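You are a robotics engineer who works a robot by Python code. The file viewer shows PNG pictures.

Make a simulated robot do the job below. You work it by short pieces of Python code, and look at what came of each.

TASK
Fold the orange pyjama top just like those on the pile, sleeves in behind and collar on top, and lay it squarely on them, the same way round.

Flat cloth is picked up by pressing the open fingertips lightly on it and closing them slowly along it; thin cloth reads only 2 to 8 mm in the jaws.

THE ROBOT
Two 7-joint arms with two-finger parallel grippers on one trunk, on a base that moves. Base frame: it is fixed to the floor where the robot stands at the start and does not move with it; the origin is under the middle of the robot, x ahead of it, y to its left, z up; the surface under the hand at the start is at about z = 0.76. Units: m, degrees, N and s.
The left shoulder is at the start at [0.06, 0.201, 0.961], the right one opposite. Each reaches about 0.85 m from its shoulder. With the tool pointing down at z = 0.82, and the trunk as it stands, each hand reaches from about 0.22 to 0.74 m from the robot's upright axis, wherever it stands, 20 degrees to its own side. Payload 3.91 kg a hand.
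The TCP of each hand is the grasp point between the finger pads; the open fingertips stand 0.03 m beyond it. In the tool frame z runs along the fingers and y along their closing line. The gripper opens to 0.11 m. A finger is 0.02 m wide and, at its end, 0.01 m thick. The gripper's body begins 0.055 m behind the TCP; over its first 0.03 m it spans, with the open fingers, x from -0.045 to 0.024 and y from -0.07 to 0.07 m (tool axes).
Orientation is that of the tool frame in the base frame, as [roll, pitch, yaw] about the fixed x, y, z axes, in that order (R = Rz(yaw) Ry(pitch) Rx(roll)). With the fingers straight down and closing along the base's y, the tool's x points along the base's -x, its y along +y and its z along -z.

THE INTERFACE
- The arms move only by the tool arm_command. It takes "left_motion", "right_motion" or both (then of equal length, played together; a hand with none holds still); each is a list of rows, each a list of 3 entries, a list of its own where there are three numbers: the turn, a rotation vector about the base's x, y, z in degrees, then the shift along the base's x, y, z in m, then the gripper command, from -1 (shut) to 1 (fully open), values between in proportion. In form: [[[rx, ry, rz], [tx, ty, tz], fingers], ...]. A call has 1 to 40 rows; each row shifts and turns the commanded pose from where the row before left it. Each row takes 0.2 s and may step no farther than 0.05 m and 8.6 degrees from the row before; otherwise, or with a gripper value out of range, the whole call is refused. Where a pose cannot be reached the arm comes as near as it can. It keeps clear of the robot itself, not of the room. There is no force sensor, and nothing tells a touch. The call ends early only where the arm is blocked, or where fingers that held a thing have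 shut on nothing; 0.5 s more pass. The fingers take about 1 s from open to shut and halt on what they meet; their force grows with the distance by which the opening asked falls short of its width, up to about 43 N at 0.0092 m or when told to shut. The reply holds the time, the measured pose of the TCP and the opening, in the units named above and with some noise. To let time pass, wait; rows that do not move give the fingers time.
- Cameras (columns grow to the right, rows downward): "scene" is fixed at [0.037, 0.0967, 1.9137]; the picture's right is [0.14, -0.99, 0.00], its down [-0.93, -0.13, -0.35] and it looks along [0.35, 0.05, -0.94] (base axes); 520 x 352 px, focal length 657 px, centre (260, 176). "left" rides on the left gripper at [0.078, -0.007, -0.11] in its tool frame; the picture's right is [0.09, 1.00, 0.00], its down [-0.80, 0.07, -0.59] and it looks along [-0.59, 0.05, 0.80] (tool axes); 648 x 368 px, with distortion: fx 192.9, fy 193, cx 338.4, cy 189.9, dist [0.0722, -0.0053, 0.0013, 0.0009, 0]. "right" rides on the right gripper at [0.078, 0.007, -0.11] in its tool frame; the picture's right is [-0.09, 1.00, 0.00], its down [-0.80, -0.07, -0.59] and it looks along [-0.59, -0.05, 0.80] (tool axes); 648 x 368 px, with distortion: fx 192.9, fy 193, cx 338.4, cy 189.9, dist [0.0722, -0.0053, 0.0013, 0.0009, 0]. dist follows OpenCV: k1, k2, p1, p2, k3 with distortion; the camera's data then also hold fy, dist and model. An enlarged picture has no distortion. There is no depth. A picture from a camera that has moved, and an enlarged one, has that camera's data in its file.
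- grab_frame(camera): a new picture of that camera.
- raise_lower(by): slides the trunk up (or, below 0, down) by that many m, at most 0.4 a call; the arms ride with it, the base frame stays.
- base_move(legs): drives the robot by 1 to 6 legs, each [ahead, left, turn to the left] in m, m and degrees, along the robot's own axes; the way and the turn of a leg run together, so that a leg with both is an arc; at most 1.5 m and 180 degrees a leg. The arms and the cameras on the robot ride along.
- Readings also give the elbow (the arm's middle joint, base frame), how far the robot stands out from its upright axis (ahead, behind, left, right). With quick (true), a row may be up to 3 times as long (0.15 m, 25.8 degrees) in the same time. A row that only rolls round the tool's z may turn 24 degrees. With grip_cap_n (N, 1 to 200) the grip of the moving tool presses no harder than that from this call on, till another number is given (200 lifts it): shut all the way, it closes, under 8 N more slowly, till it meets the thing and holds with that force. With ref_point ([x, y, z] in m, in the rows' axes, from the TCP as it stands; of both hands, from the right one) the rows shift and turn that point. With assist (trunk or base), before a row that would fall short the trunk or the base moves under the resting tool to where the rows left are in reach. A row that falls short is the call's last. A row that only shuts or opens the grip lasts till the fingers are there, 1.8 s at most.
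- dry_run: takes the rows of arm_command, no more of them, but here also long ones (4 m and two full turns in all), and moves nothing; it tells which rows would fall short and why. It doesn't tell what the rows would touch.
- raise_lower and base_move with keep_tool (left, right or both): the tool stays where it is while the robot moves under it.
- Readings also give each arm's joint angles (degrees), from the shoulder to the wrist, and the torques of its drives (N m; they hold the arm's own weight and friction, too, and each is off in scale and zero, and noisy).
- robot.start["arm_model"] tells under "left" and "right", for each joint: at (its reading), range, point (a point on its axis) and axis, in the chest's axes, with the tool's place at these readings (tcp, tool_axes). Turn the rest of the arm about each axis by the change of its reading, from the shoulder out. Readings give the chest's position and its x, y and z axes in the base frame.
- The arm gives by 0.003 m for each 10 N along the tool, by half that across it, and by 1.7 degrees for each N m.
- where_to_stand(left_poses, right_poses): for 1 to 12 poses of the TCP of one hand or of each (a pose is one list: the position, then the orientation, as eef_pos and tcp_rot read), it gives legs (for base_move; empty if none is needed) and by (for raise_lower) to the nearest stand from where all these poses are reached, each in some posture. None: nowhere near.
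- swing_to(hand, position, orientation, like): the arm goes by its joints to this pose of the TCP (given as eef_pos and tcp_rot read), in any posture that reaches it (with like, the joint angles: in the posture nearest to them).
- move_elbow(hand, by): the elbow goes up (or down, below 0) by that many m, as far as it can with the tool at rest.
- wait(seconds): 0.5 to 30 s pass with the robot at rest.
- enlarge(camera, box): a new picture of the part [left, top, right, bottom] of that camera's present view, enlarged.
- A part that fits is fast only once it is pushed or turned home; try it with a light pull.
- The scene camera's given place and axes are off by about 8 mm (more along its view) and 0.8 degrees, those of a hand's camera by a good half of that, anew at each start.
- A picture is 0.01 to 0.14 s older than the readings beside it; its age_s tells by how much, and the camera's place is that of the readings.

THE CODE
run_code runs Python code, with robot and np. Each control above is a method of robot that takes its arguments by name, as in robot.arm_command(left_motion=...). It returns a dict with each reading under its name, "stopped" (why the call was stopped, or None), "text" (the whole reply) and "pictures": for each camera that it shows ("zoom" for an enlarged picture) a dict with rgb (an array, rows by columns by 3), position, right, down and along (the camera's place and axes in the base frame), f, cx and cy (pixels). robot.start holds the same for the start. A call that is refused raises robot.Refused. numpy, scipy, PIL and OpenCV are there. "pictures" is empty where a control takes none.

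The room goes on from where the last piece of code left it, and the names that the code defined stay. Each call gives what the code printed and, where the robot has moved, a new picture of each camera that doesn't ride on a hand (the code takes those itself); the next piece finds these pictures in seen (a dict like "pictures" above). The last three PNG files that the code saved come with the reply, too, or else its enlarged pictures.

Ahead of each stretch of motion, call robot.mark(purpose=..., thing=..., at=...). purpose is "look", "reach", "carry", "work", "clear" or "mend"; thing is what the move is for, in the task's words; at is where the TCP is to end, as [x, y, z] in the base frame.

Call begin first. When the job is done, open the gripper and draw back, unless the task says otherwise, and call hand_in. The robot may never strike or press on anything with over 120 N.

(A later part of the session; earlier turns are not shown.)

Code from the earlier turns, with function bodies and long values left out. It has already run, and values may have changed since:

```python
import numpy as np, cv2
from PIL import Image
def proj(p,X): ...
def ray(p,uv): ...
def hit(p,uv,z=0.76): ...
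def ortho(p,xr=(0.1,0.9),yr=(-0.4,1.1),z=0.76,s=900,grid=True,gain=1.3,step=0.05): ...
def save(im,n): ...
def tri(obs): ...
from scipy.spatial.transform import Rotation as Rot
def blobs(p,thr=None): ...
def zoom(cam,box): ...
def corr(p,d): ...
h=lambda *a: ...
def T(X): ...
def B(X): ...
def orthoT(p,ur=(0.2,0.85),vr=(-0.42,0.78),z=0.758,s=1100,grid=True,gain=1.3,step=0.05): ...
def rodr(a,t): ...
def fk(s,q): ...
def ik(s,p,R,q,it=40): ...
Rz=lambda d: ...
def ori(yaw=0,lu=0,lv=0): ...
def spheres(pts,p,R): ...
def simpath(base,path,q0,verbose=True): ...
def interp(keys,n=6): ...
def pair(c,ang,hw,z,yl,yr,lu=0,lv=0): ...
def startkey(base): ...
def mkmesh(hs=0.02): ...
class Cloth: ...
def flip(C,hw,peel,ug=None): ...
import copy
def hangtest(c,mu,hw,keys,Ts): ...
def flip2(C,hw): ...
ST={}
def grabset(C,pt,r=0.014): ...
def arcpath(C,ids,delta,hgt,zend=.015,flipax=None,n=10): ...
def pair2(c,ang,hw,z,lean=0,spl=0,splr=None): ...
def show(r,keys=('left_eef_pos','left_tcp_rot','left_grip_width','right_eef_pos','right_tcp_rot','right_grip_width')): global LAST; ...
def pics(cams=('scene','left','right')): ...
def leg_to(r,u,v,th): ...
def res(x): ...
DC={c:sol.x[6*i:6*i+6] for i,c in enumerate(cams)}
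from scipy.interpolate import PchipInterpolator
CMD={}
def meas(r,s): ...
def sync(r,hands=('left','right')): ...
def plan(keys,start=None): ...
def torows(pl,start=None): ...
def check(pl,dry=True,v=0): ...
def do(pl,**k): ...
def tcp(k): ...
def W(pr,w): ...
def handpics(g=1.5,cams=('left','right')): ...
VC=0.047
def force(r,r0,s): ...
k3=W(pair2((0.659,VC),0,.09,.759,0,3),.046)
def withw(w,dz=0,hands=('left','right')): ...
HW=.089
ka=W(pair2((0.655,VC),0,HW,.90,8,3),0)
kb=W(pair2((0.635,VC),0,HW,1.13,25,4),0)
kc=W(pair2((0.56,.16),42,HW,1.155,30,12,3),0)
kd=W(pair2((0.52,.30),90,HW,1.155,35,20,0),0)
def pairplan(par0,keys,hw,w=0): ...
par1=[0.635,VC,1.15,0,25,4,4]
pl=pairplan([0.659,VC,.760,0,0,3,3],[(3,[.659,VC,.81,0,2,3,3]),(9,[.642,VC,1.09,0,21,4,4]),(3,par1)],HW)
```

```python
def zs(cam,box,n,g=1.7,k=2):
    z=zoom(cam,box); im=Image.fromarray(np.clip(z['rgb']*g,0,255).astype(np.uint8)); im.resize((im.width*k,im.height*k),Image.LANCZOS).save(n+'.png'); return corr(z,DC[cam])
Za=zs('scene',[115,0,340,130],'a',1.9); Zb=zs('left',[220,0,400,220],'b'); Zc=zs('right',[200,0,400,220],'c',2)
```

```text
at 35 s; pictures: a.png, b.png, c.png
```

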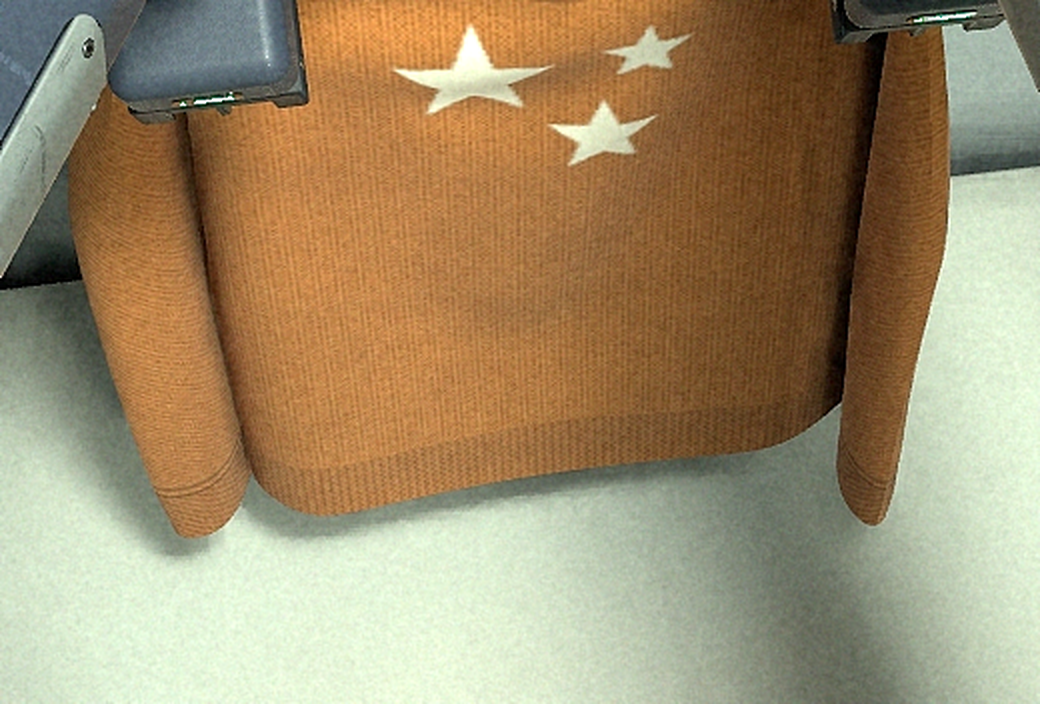

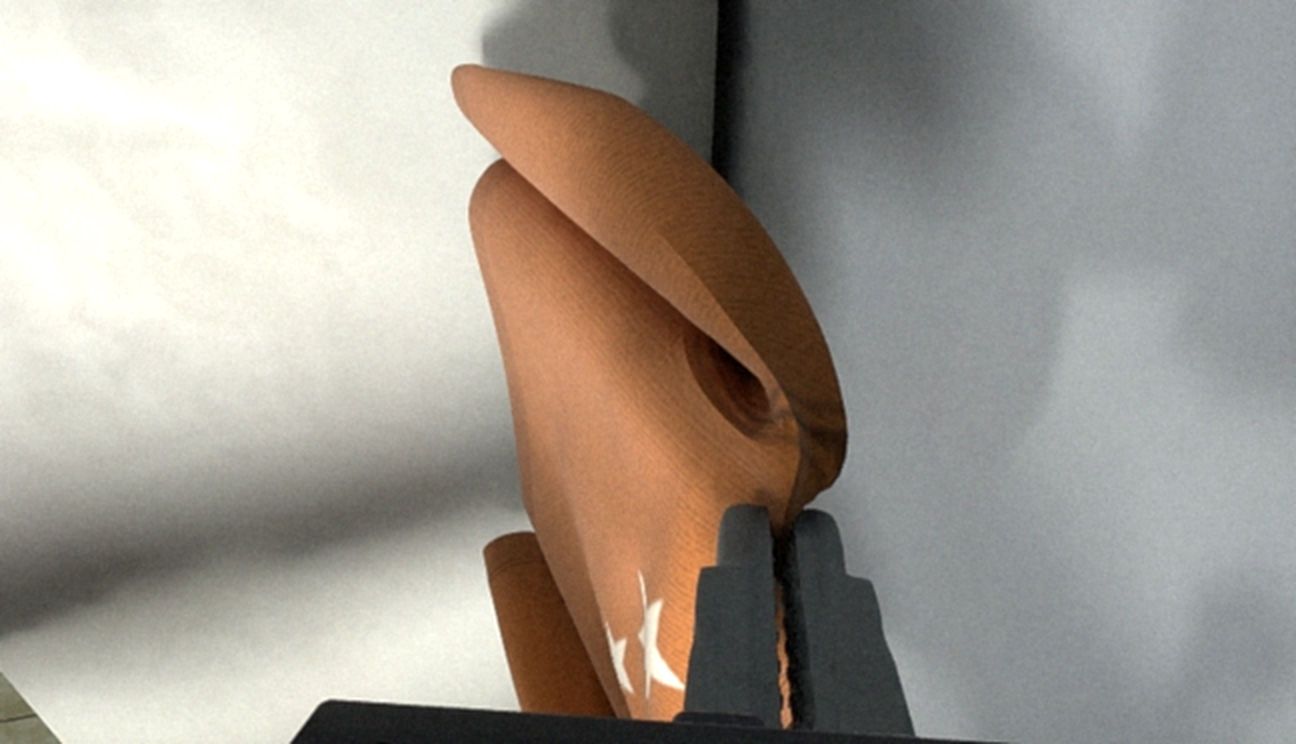

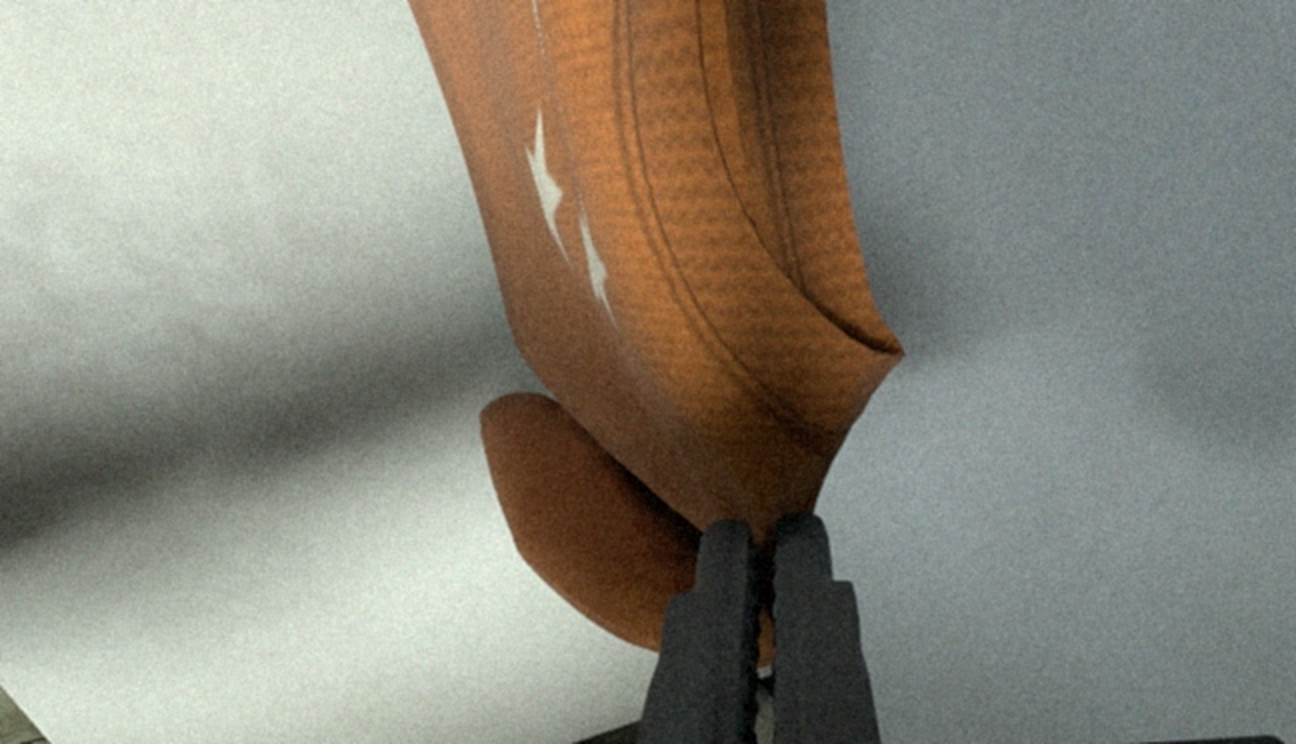

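```python
def render(C,p,k=1.0):
    X=B(C.x+[0,0,.761]); uv=proj(p,X)*k; Hh,Ww=p['rgb'].shape[:2]; im=np.full((int(Hh*k),int(Ww*k),3),200,np.uint8); f=C.t
    nn=-np.cross(X[f[:,1]]-X[f[:,0]],X[f[:,2]]-X[f[:,0]]); nn/=np.linalg.norm(nn,axis=1)[:,None]+1e-12
    vw=p['position']-X[f].mean(1); ds=np.linalg.norm(vw,axis=1); cs=(nn*vw).sum(1)/ds
    for j in np.argsort(-ds):
        if np.abs(uv[f[j]]).max()>5000: continue
        sl=abs(C.pc[j,0])>.15 and C.pc[j,1]>.535-(abs(C.pc[j,0])-.156)*.61-.002 and abs(C.pc[j,0])>.156-(C.pc[j,1]-.535)*.15
        col=np.array(((255,200,40) if sl else (240,120,30)) if cs[j]>0 else ((60,210,230) if sl else (60,110,230)))*(0.45+0.55*abs(cs[j]))
        pp=uv[f[j]].astype(np.int32); cv2.fillPoly(im,[pp],col.tolist()); cv2.polylines(im,[pp],True,(col*.85).tolist())
    return im
def simpinch(C):
    pa={}; G={}
    for s,sg in (('left',1),('right',-1)):
        ids=np.where((abs(C.p[:,0]-sg*.09)<.0125)&(C.p[:,1]>.628))[0]; G[s]=ids
        for i in ids:
            d=C.p[i,1]-.6575; L=min(abs(d),.0225); ex=abs(d)-L; pa[i]=[]
            for t in np.linspace(0,1,7)[1:]:
                a=t*np.radians(82); pa[i].append([.6575+np.sign(d)*(L*np.cos(a)+ex),C.x[i,1],(.0225-L)*np.sin(a)])
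    C.run(.8,pa); C.run(.3,{i:[C.x[i].copy()] for i in pa})
    k=pair2((0.6575,VC),0,.09,0,0,3); C.G={s:(G[s],(C.x[G[s]]-k[s][0])@k[s][1]) for s in G}
def simfollow(C,pl,dtrow=.2,z0=.761):
    pa={}
    for s in pl:
        if s in C.G:
            ids,loc=C.G[s]
            for i,l in zip(ids,loc): pa[i]=[np.maximum(p-[0,0,z0]+R@l,[-9,-9,0]) for p,R,w in pl[s]]
    C.run(dtrow*len(pl[s]),pa)
def simhold(C,T_): C.run(T_,{i:[C.x[i].copy()] for s in C.G for i in C.G[s][0]})
PLIFT=pl; HS={}; rows=[]
rows.append(np.hstack([np.clip(z['rgb'][:352]*1.6,0,255).astype(np.uint8) for z in (Za,Zb)]))
for c in (.012,.018,.025,.032):
    C=Cloth(c,.5,.016); simpinch(C); simfollow(C,PLIFT); simhold(C,1.5); HS[c]=C
    rows.append(np.hstack([render(C,z)[:352] for z in (Za,Zb)]))
save(np.vstack(rows),'a.png')
```

```text
at 35 s; pictures: a.png
```

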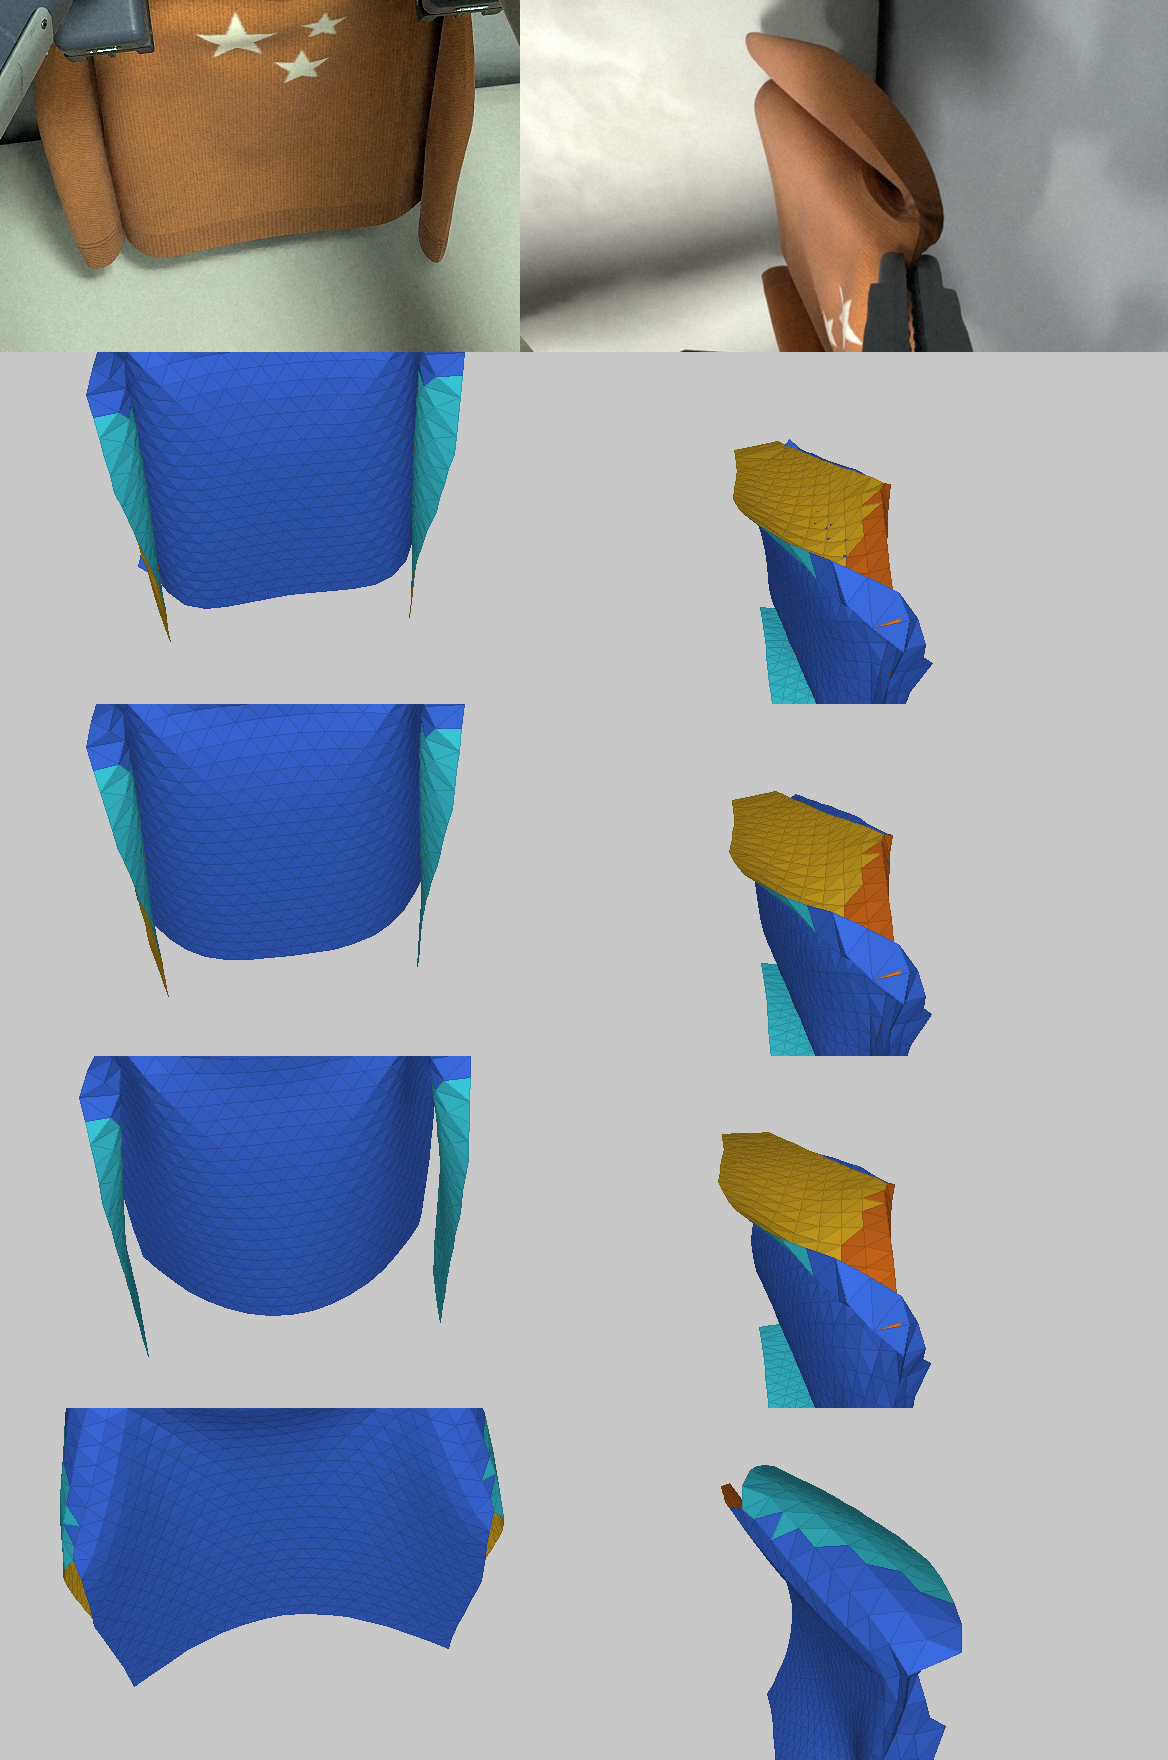

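```python
def pair3(par,hw):
    u,v,z,a,ln,sp,sr,tw=par; Ra=Rz(a); d=Ra@[0,hw,0]; c=np.array([u,v,z]); L=Rot.from_rotvec(np.radians([0,-ln,0])).as_matrix()
    return {'left':(c+d,Ra@L@ori(-90-tw,0,-sp),0),'right':(c-d,Ra@L@ori(-90+tw,0,sr),0)}
def pairplan3(par0,keys,hw=HW):
    ts=np.cumsum([0]+[k[0] for k in keys]); f=PchipInterpolator(ts,np.array([par0]+[k[1] for k in keys],float)); out={'left':[],'right':[]}
    for t in range(1,ts[-1]+1):
        k=pair3(f(t),hw)
        for s in out: out[s].append(k[s])
    return out
def laykeys(tw,uc=.53,v0=.33):
    return [(8,[.57,.18,1.16,45,25,12,3,tw*.6]),(8,[uc,v0,1.16,90,25,20,0,tw]),(3,[uc,v0-.05,1.115,90,27,20,0,tw]),(3,[uc,v0-.13,1.04,90,30,20,0,tw]),(3,[uc,v0-.215,.955,90,33,20,0,tw*.8]),(3,[uc,v0-.30,.865,90,35,20,0,tw*.5]),(3,[uc,v0-.375,.785,90,35,20,0,tw*.2]),(2,[uc,v0-.40,.77,90,35,20,0,0])]
rows=[]
for c in (.012,.018):
    r=[]
    for tw in (0,60,120):
        C=copy.deepcopy(HS[c]); pl=pairplan3(par1+[0],laykeys(tw))
        simfollow(C,{s:pl[s][:16] for s in pl}); r.append(C.draw(c=(.53,.33))[60:360,170:370]); simfollow(C,{s:pl[s][16:] for s in pl}); C.run(1.); r.append(C.draw()[60:360,100:440]); ST['lay',c,tw]=C
    rows.append(np.hstack(r))
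save(np.vstack(rows),'a.png')
```

```text
at 35 s; pictures: a.png
```

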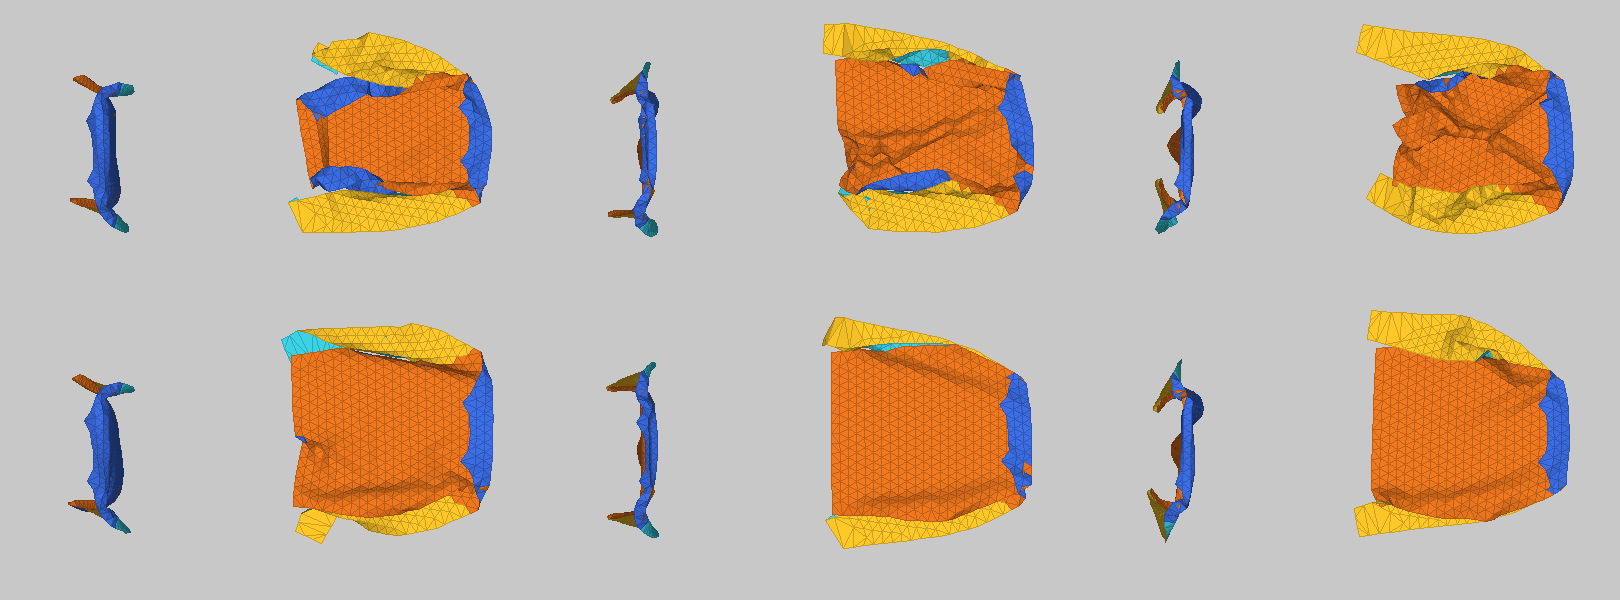

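```python
def laykeys2(kind,ln,uc=.51):
    k=[(8,[.56,.19,1.16,45,25,12,3,0]),(8,[uc,.36,1.16,90,25,20,0,0])]
    if kind==0: vz=[(.30,1.12),(.21,1.06),(.11,.98),(.01,.89),(-.08,.80),(-.12,.772)]
    elif kind==1: vz=[(.28,1.11),(.16,1.06),(.04,.99),(-.06,.90),(-.13,.81),(-.16,.772)]
    else: vz=[(.33,1.11),(.27,1.04),(.18,.95),(.08,.86),(-.02,.79),(-.10,.772)]
    for i,(v,z) in enumerate(vz): k.append((3,[uc,v,z,90,25+(ln-25)*min(1,(i+1)/5),20,0,0]))
    return k
rows=[]
for c in (.012,.018):
    r=[]
    for kind,ln in ((0,35),(1,35),(2,35),(0,5),(0,65)):
        C=copy.deepcopy(HS[c]); pl=pairplan3(par1+[0],laykeys2(kind,ln))
        simfollow(C,pl); C.run(1.); r.append(C.draw(c=(.51,.05))[60:360,100:440]); ST['lay2',c,kind,ln]=C
    rows.append(np.hstack(r))
save(np.vstack(rows),'a.png')
```

```text
at 35 s; pictures: a.png
```

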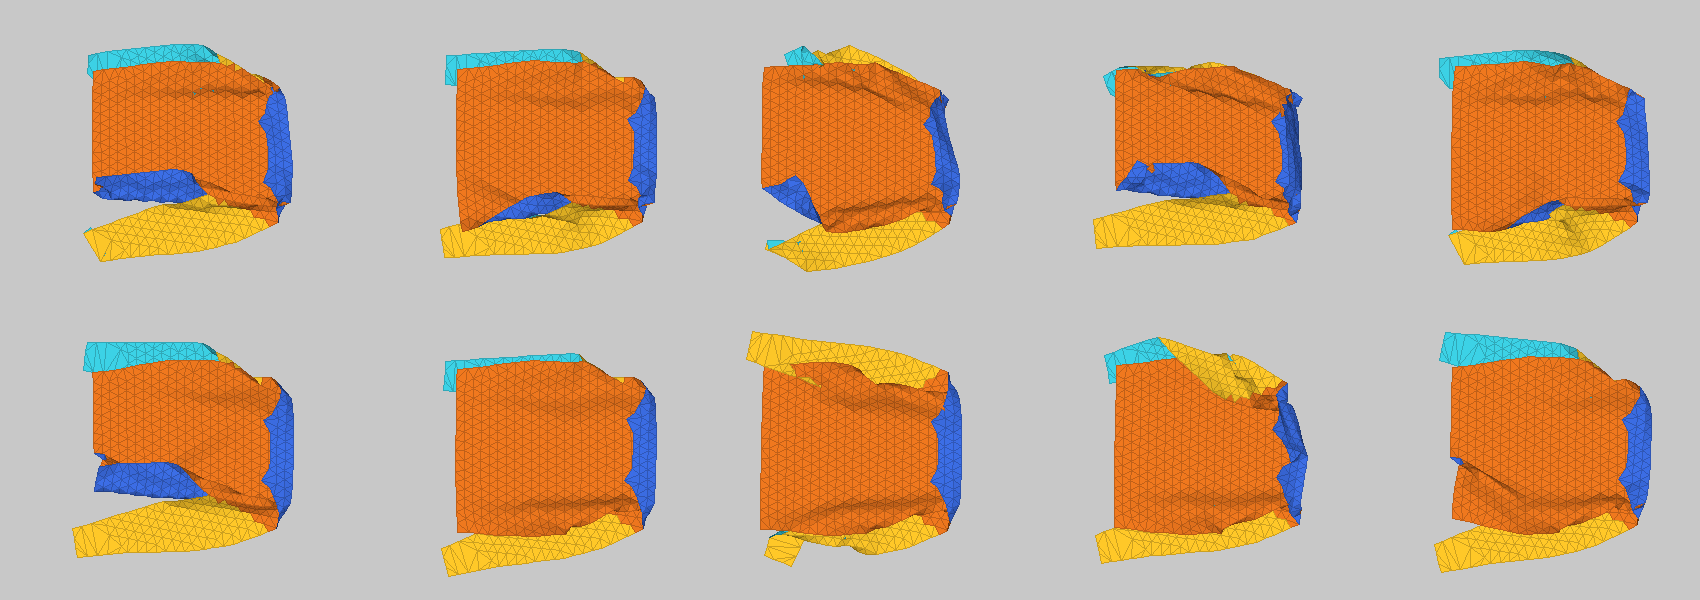

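```python
UC=.515
par2=[UC,.34,1.16,90,30,20,0,0]
pl=pairplan3(par1+[0],[(2,[.628,.06,1.155,5,25,5,4,0]),(7,[.565,.19,1.16,45,27,12,3,0]),(7,[.52,.325,1.16,85,30,19,0,0]),(2,par2)]); check(pl,True,4)
PTURN=pl
```

```text
left_motion 18 max step 0.025 turn 6.1
right_motion 18 max step 0.030 turn 6.5
0 err 0.000 0.000 gap 0.052 wall 0.120 0.348 [-20  40  16  61 -37  69 -57] [-40  31 -40  72   0  60  96] [0.26 0.31 1.35] [ 0.23 -0.11  1.39]
4 err 0.000 0.000 gap 0.059 wall 0.116 0.321 [-21  27  12  78 -38  65 -38] [-37  33 -32  68   4  62  82] [0.2  0.34 1.38] [ 0.24 -0.1   1.39]
8 err 0.000 0.000 gap 0.066 wall 0.116 0.297 [-24  13   6  95 -43  65 -12] [-35  40 -22  57   8  67  64] [0.12 0.37 1.4 ] [ 0.27 -0.08  1.37]
12 err 0.000 0.000 gap 0.069 wall 0.121 0.284 [-27   6   4 103 -50  71  14] [-34  56 -12  35  11  77  50] [0.08 0.38 1.4 ] [ 0.32 -0.02  1.31]
16 err 0.000 0.136 gap 0.049 wall 0.126 0.281 [-28   5   2 105 -53  78  29] [-34  82  -7   3  13 103  44] [0.08 0.38 1.4 ] [0.36 0.06 1.19]
model: err 0.0001 0.1801 gap 0.044 (row 17) walls 0.116 0.281
right hand would fall short: row 16, 17, 18 (row 16: joint 4 at its end (1 is at the shoulder); short by 0.01 m and 2.0 degrees; no clear posture reaches the last pose from here; it does with the base 0.141 m ahead and 0.141 to the left; with assist the robot looks for a place from which the rows are in reach)
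at 35 s; pictures: scene
```

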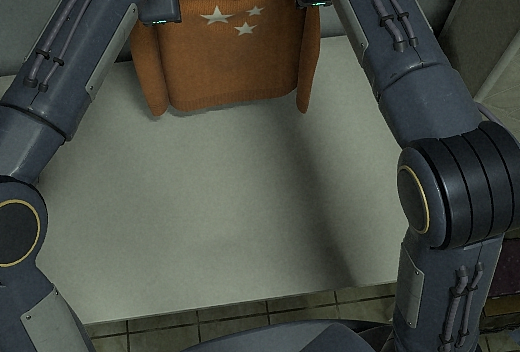

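```python
par2=[UC,.32,1.155,90,40,24,-5,0]
pl=pairplan3(par1+[0],[(2,[.628,.06,1.153,5,26,5,4,0]),(7,[.565,.18,1.155,45,32,14,0,0]),(7,[.52,.307,1.155,85,39,23,-4,0]),(2,par2)]); check(pl,True,4)
PTURN=pl
```

```text
left_motion 18 max step 0.024 turn 6.0
right_motion 18 max step 0.029 turn 6.3
0 err 0.000 0.000 gap 0.052 wall 0.121 0.348 [-20  39  16  62 -37  68 -56] [-40  31 -40  73   0  59  96] [0.26 0.31 1.35] [ 0.23 -0.11  1.39]
4 err 0.000 0.000 gap 0.058 wall 0.122 0.320 [-22  26  11  81 -40  61 -36] [-39  31 -33  72   3  57  82] [0.19 0.34 1.39] [ 0.23 -0.11  1.39]
8 err 0.000 0.000 gap 0.061 wall 0.128 0.299 [-27  13   5 100 -49  61  -6] [-36  36 -22  67   7  56  64] [0.12 0.36 1.4 ] [ 0.25 -0.1   1.38]
12 err 0.000 0.000 gap 0.066 wall 0.132 0.289 [-32   7   3 109 -59  70  22] [-33  46 -10  53  12  60  46] [0.09 0.37 1.4 ] [ 0.3  -0.06  1.35]
16 err 0.000 0.000 gap 0.066 wall 0.139 0.293 [-34   8   3 111 -63  80  38] [-33  58  -3  37  15  68  35] [0.09 0.37 1.41] [ 0.33 -0.02  1.3 ]
model: err 0.0002 0.0001 gap 0.052 (row 0) walls 0.121 0.289
every row is in reach
at 35 s; pictures: scene
```

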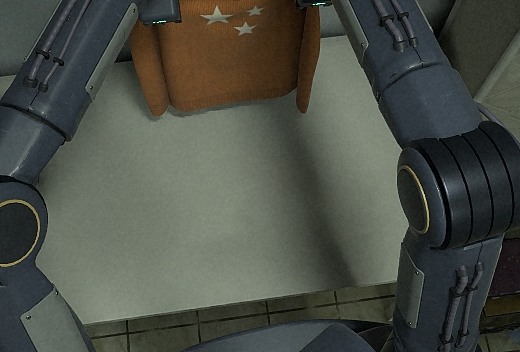

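```python
robot.mark(purpose='work',thing='orange pyjama top, turn it over',at=tcp(PTURN['left'][-1]))
r=do(PTURN)
lk=[(3,[UC,.27,1.12,90,40,24,-5,0]),(3,[UC,.18,1.06,90,40,23,-3,0]),(3,[UC,.08,.985,90,40,22,0,0]),(3,[UC,-.02,.895,90,40,22,0,0]),(3,[UC,-.095,.815,90,40,22,0,0]),(3,[UC,-.125,.778,90,40,22,0,0])]
PLAY=pairplan3(par2,lk); check(PLAY,True,4)
P6=handpics()
```

```text
t 39.3 stopped None
left T [0.4126 0.3017 1.1772] [137.6, 18.3, 179.8] w 0.0035 q [-34.2, 8.4, 3.6, 110.5, -62.9, 81.9, 40.1] tq [-2.4, -8.46, 1.24, -6.8, -1.19, 0.28, 0.0] elb [0.09 0.37 1.4 ]
right T [0.6003 0.2995 1.1785] [139.8, 3.7, -167.4] w 0.0042 q [-32.4, 58.1, -1.6, 36.3, 14.3, 68.4, 34.2] tq [-5.02, -18.28, 1.21, -6.8, 0.59, -0.58, 0.02] elb [ 0.33 -0.02  1.3 ]
left tip [0.4249 0.3193 1.1562] off [-1.1 -0.7  1.2] deg [-0.2 -0.1 -0.1]
right tip [0.6029 0.3187 1.1556] off [-1.1 -1.3  0.6] deg [0.1 0.1 0. ]
left_motion 18 max step 0.046 turn 0.4
right_motion 18 max step 0.046 turn 1.3
0 err 0.000 0.000 gap 0.060 wall 0.140 0.300 [-35  11   4 111 -63  82  43] [-31  57  -1  40  14  66  32] [0.1  0.36 1.41] [ 0.33 -0.03  1.31]
4 err 0.000 0.000 gap 0.058 wall 0.138 0.367 [-42  27   7 109 -61  83  60] [-20  47   1  63  17  57  18] [0.17 0.3  1.4 ] [ 0.33 -0.1   1.33]
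8 err 0.000 0.000 gap 0.038 wall 0.126 0.384 [-50  53   8  94 -58  84  74] [-2 46  4 75 20 56 -2] [0.24 0.17 1.34] [ 0.35 -0.18  1.31]
12 err 0.000 0.000 gap 0.023 wall 0.126 0.384 [-58  82   8  66 -56  86  77] [ 17  53   4  76  21  55 -22] [0.26 0.05 1.22] [ 0.37 -0.24  1.25]
16 err 0.000 0.000 gap 0.020 wall 0.126 0.384 [-62 103   8  36 -54  91  70] [ 26  62   3  68  20  57 -32] [ 0.24 -0.01  1.11] [ 0.38 -0.28  1.19]
model: err 0.0001 0.0001 gap 0.019 (row 15) walls 0.126 0.300
every row is in reach
at 40 s; pictures: scene, left.png, right.png
```

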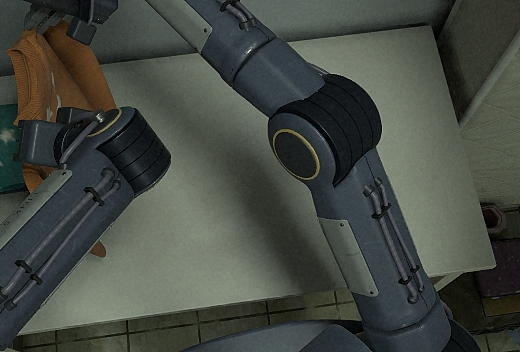

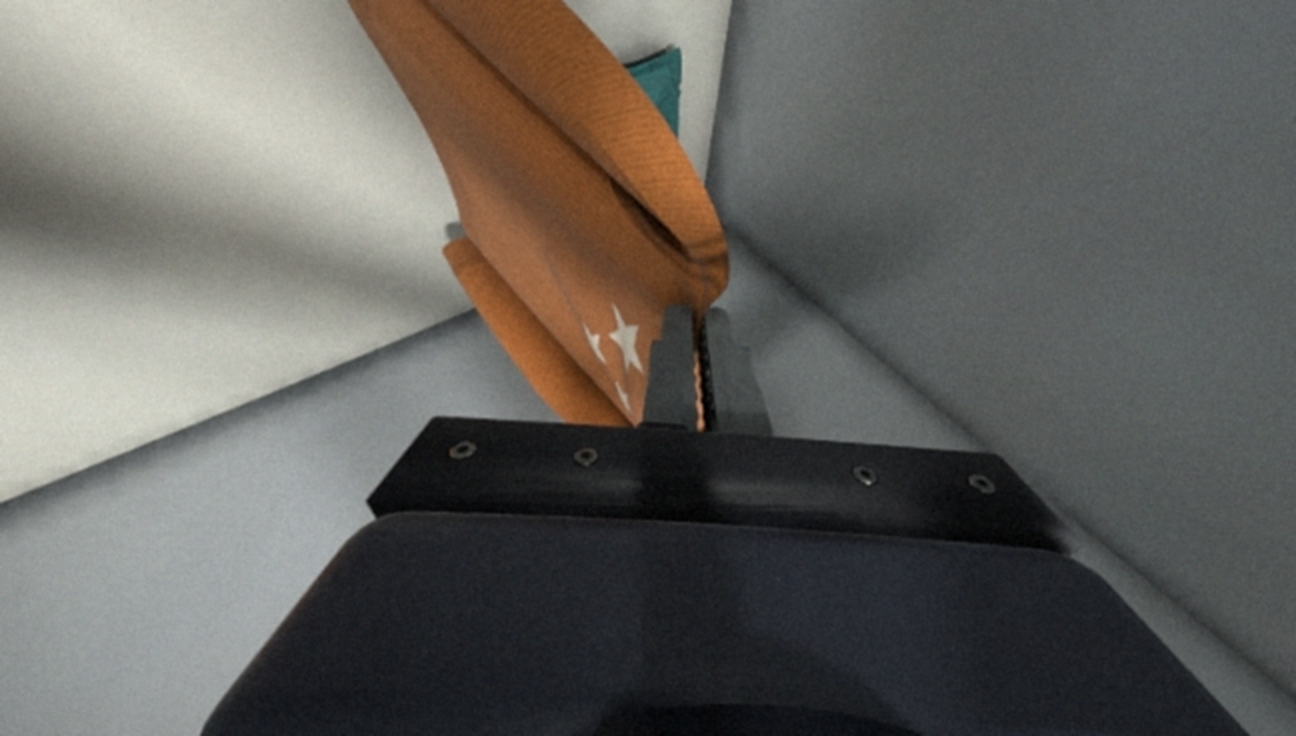

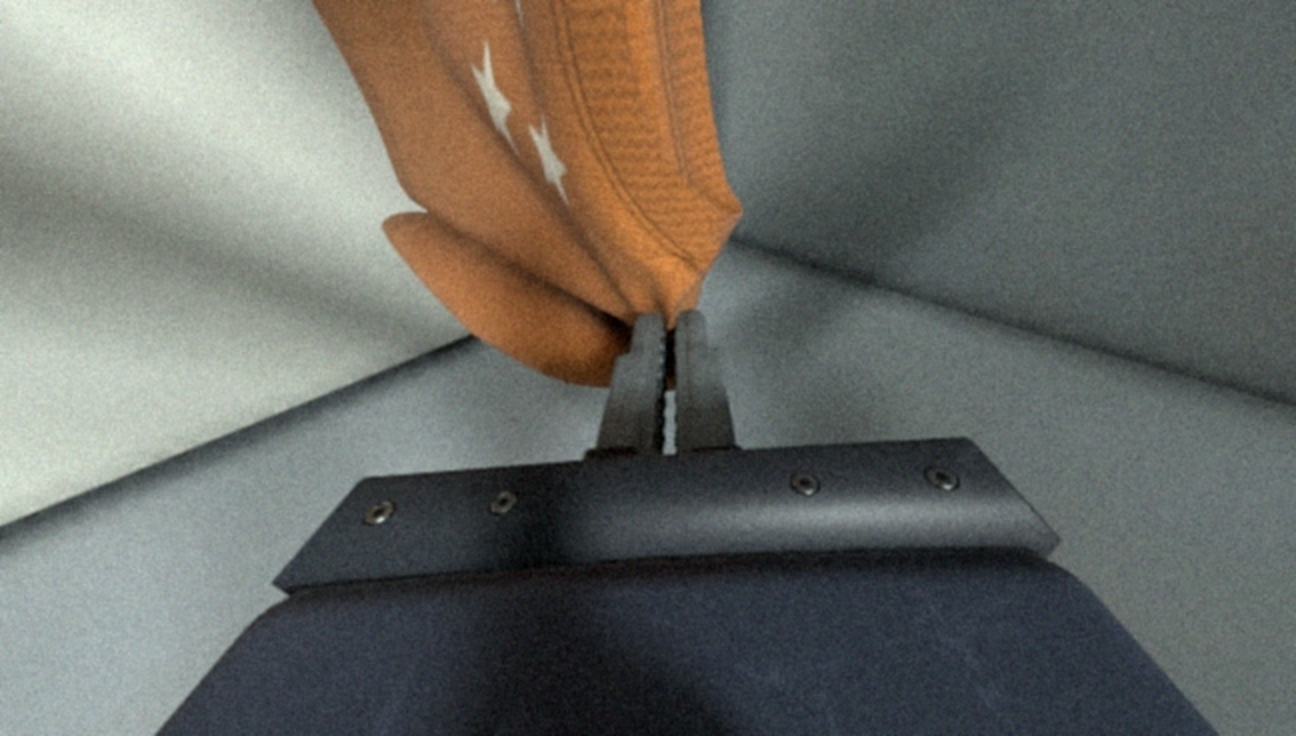

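```python
lk=[(3,[UC,.27,1.12,90,40,24,-5,0]),(3,[UC,.18,1.06,90,38,23,-3,0]),(3,[UC,.08,.985,90,35,22,0,0]),(3,[UC,-.015,.895,90,32,22,0,0]),(3,[UC,-.085,.815,90,30,22,0,0]),(3,[UC,-.112,.776,90,30,22,0,0])]
PLAY=pairplan3(par2,lk); check(PLAY,False)
robot.mark(purpose='work',thing='orange pyjama top, lay it face down',at=tcp(PLAY['left'][-1]))
r=do(PLAY); P7=handpics()
save(orthoT(P7['scene'],(0.2,0.82),(-0.3,0.55),z=0.765,s=1400,gain=1.5),'c.png')
```

```text
left_motion 18 max step 0.044 turn 1.1
right_motion 18 max step 0.044 turn 1.6
model: err 0.0000 0.0001 gap 0.025 (row 14) walls 0.126 0.300
t 44.3 stopped None
left T [ 0.4141 -0.1267  0.8012] [148.0, 19.1, -175.6] w 0.0035 q [-58.0, 94.4, 10.7, 53.7, -57.0, 77.6, 81.0] tq [-4.27, -30.46, 1.09, -5.05, -0.36, 0.53, 0.05] elb [0.26 0.02 1.16]
right T [ 0.603  -0.1284  0.8024] [150.1, 0.1, -164.1] w 0.0042 q [18.6, 59.8, -2.2, 72.8, 16.0, 49.1, -25.7] tq [-5.41, -17.59, 2.23, -4.03, 0.45, 0.13, 0.09] elb [ 0.39 -0.24  1.21]
left tip [ 0.4254 -0.1128  0.7772] off [-0.6 -0.8  1.2] deg [ 0.  -0.2  0.1]
right tip [ 0.603  -0.1135  0.7764] off [-1.  -1.5  0.4] deg [-0.1 -0.1  0.1]
at 44 s; pictures: scene, left.png, right.png, c.png
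```

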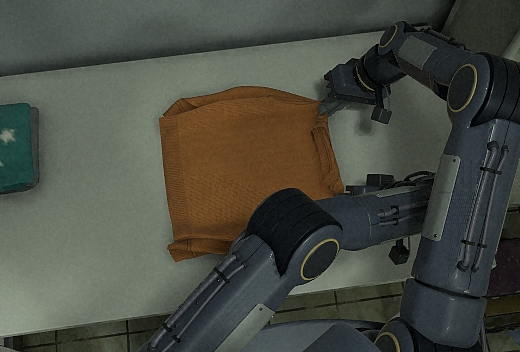

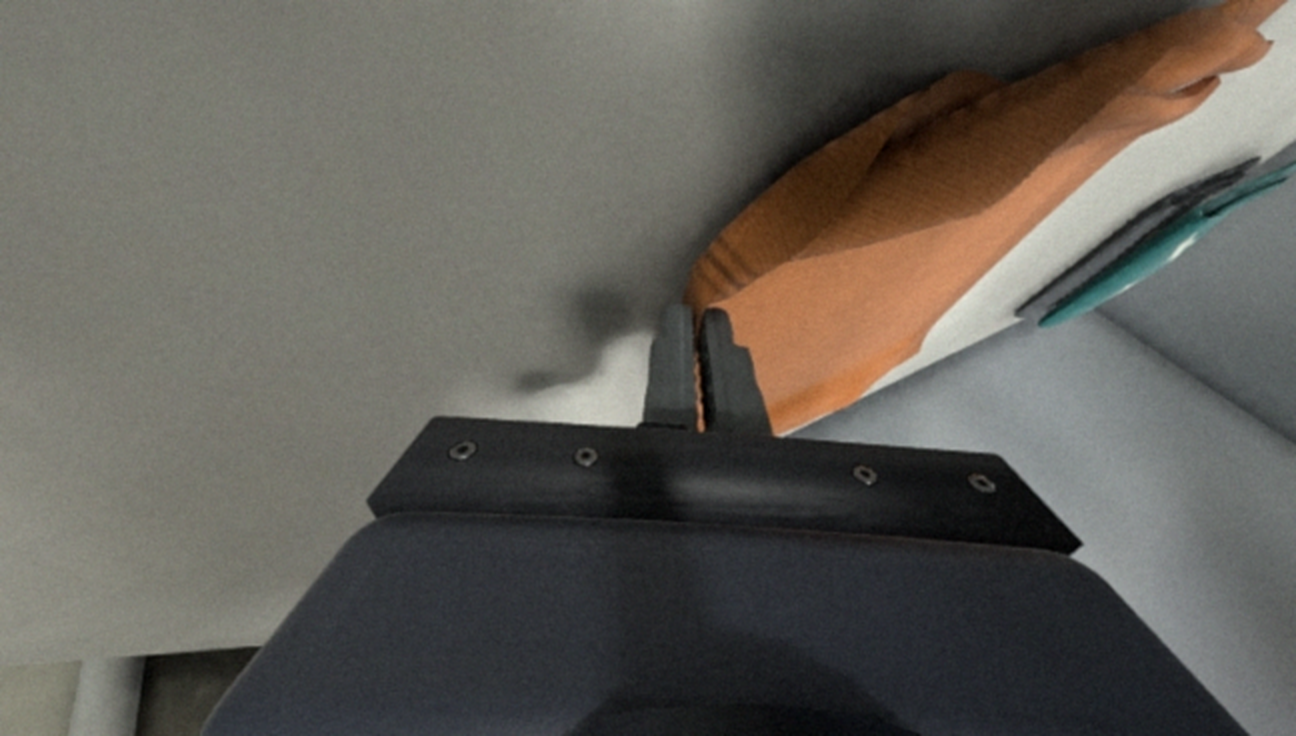

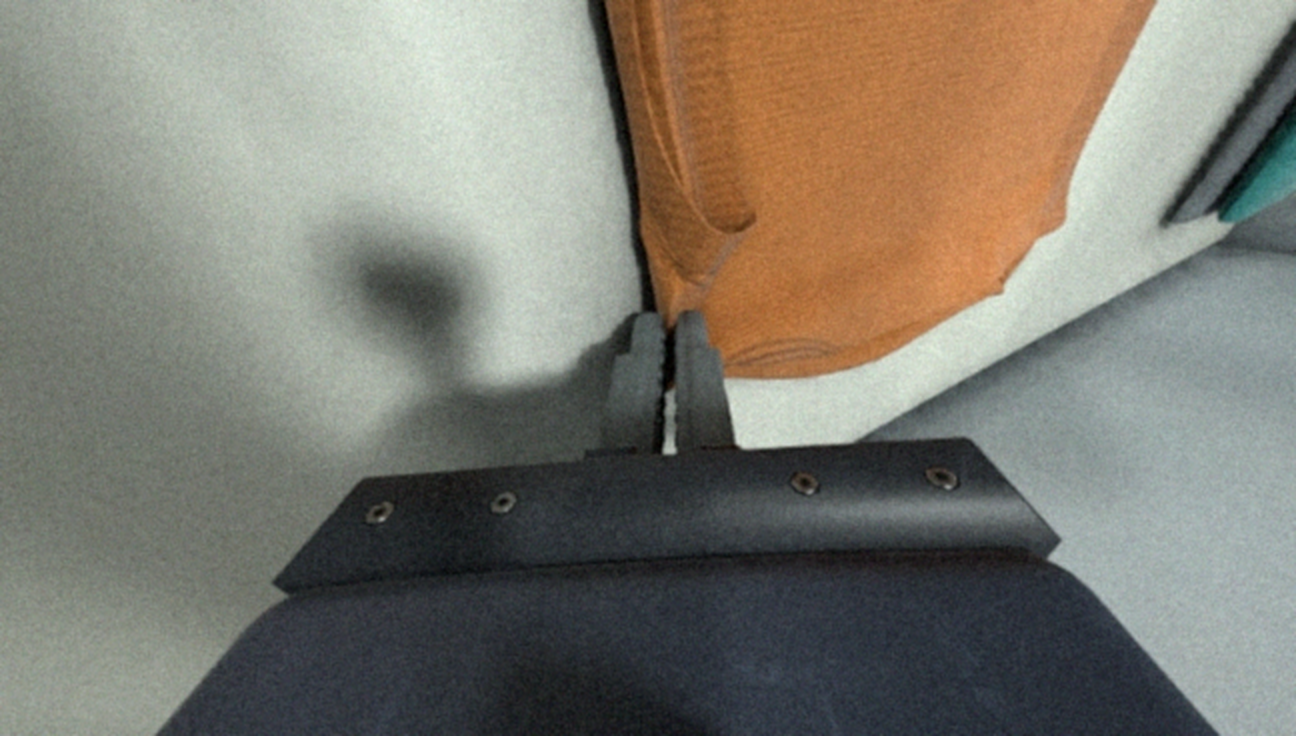

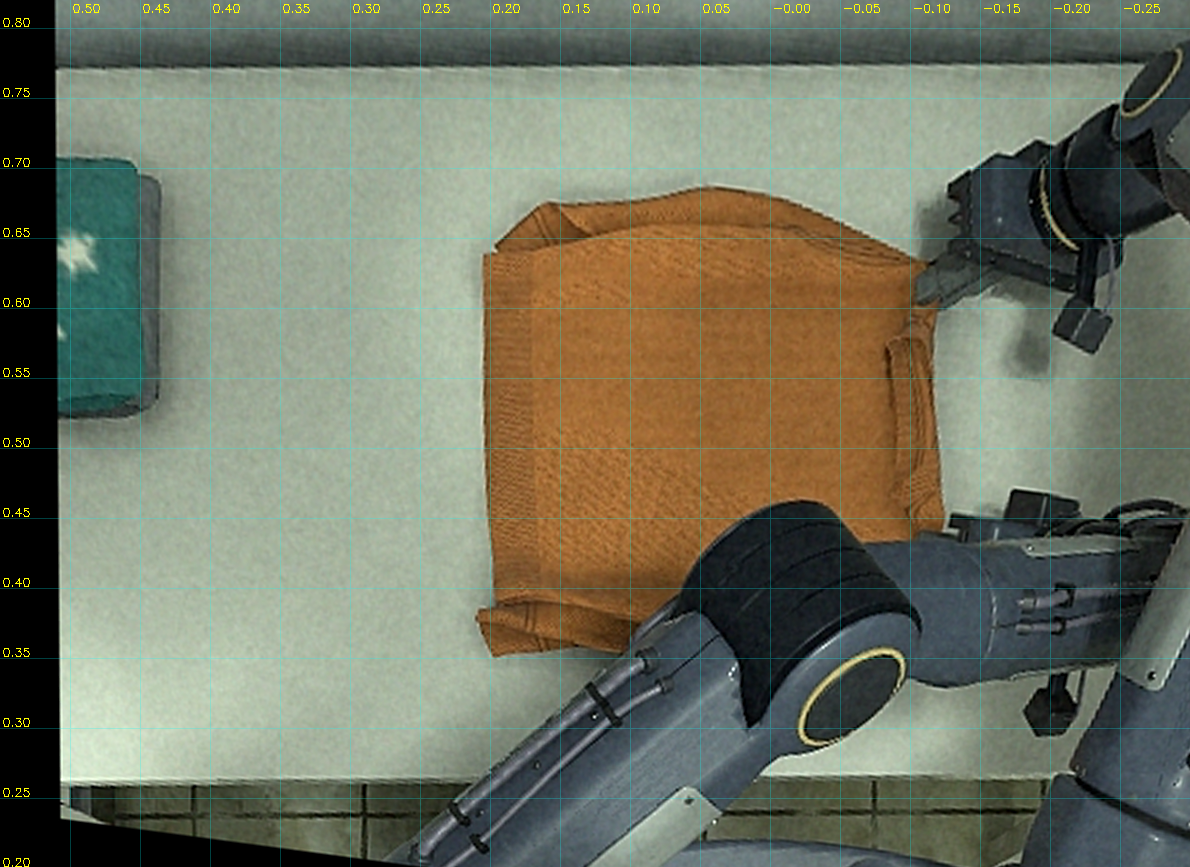

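```python
def K(p,R,w): return (np.array(p,float),R,w)
cl,cr=CMD['left'],CMD['right']
k1={'left':K(cl[0]+[0,-.006,.002],cl[1],.03),'right':K(cr[0]+[0,-.006,.002],cr[1],.03)}
k2={'left':K(cl[0]+[-.005,-.03,.045],cl[1],.045),'right':K(cr[0]+[0,-.035,.045],cr[1],.045)}
k3={'left':K([.37,.06,.90],ori(-20,12,12),.045),'right':K([.56,-.17,.87],ori(0,0,15),.045)}
k4={'left':K([.36,.27,.90],ori(-45,0,0),.045),'right':K([.53,-.18,.88],ori(0,0,10),.045)}
pl=plan([(3,k1),(3,k2),(6,k3),(7,k4)]); check(pl,True)
PCL=pl
```

```text
left_motion 19 max step 0.049 turn 4.3
right_motion 19 max step 0.022 turn 2.5
model: err 0.0001 0.0001 gap 0.011 (row 6) walls 0.126 0.240
every row is in reach
at 44 s; pictures: scene
```

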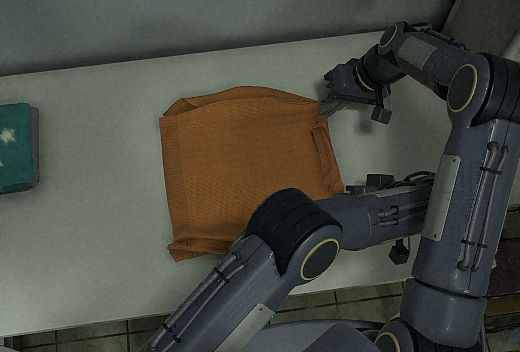

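```python
k2={'left':K(cl[0]+[-.012,-.015,.04],cl[1],.045),'right':K(cr[0]+[0,-.035,.05],cr[1],.045)}
k3={'left':K([.37,.06,.88],ori(-20,12,8),.045),'right':K([.58,-.18,.87],ori(0,0,20),.045)}
k4={'left':K([.36,.27,.90],ori(-45,0,0),.045),'right':K([.54,-.19,.88],ori(0,0,10),.045)}
pl=plan([(3,k1),(3,k2),(6,k3),(7,k4)]); check(pl,False)
robot.mark(purpose='clear',thing='orange pyjama top',at=tcp(k4['left']))
r=do(pl); P8=handpics()
Zs=corr(zoom('scene',[150,70,370,290]),DC['scene'])
save(orthoT(Zs,(0.28,0.75),(-0.22,0.3),z=0.765,s=2200,gain=1.6),'c.png')
```

```text
left_motion 19 max step 0.045 turn 4.4
right_motion 19 max step 0.024 turn 1.7
model: err 0.0001 0.0002 gap 0.014 (row 5) walls 0.126 0.239
t 49.3 stopped None
left T [0.3592 0.2692 0.9306] [-179.8, 0.2, 150.8] w 0.0449 q [14.0, 27.1, 28.4, 124.9, -47.0, 46.2, -0.4] tq [-2.99, -14.18, 1.7, -4.2, -0.18, -0.12, -0.07] elb [0.2  0.43 1.35]
right T [ 0.5389 -0.1963  0.9103] [169.7, 0.1, -164.3] w 0.0452 q [6.3, 37.0, -15.2, 91.7, 0.2, 48.0, -13.2] tq [-4.2, -14.07, 0.83, -4.7, 0.22, 0.17, 0.08] elb [ 0.31 -0.22  1.33]
left tip [0.3592 0.269  0.9006] off [-0.8 -1.   0.6] deg [-0.3 -0.  -0. ]
right tip [ 0.539  -0.191   0.8808] off [-1.  -1.   0.8] deg [ 0.3 -0.1 -0.1]
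at 49 s; pictures: scene, left.png, right.png, c.png
```

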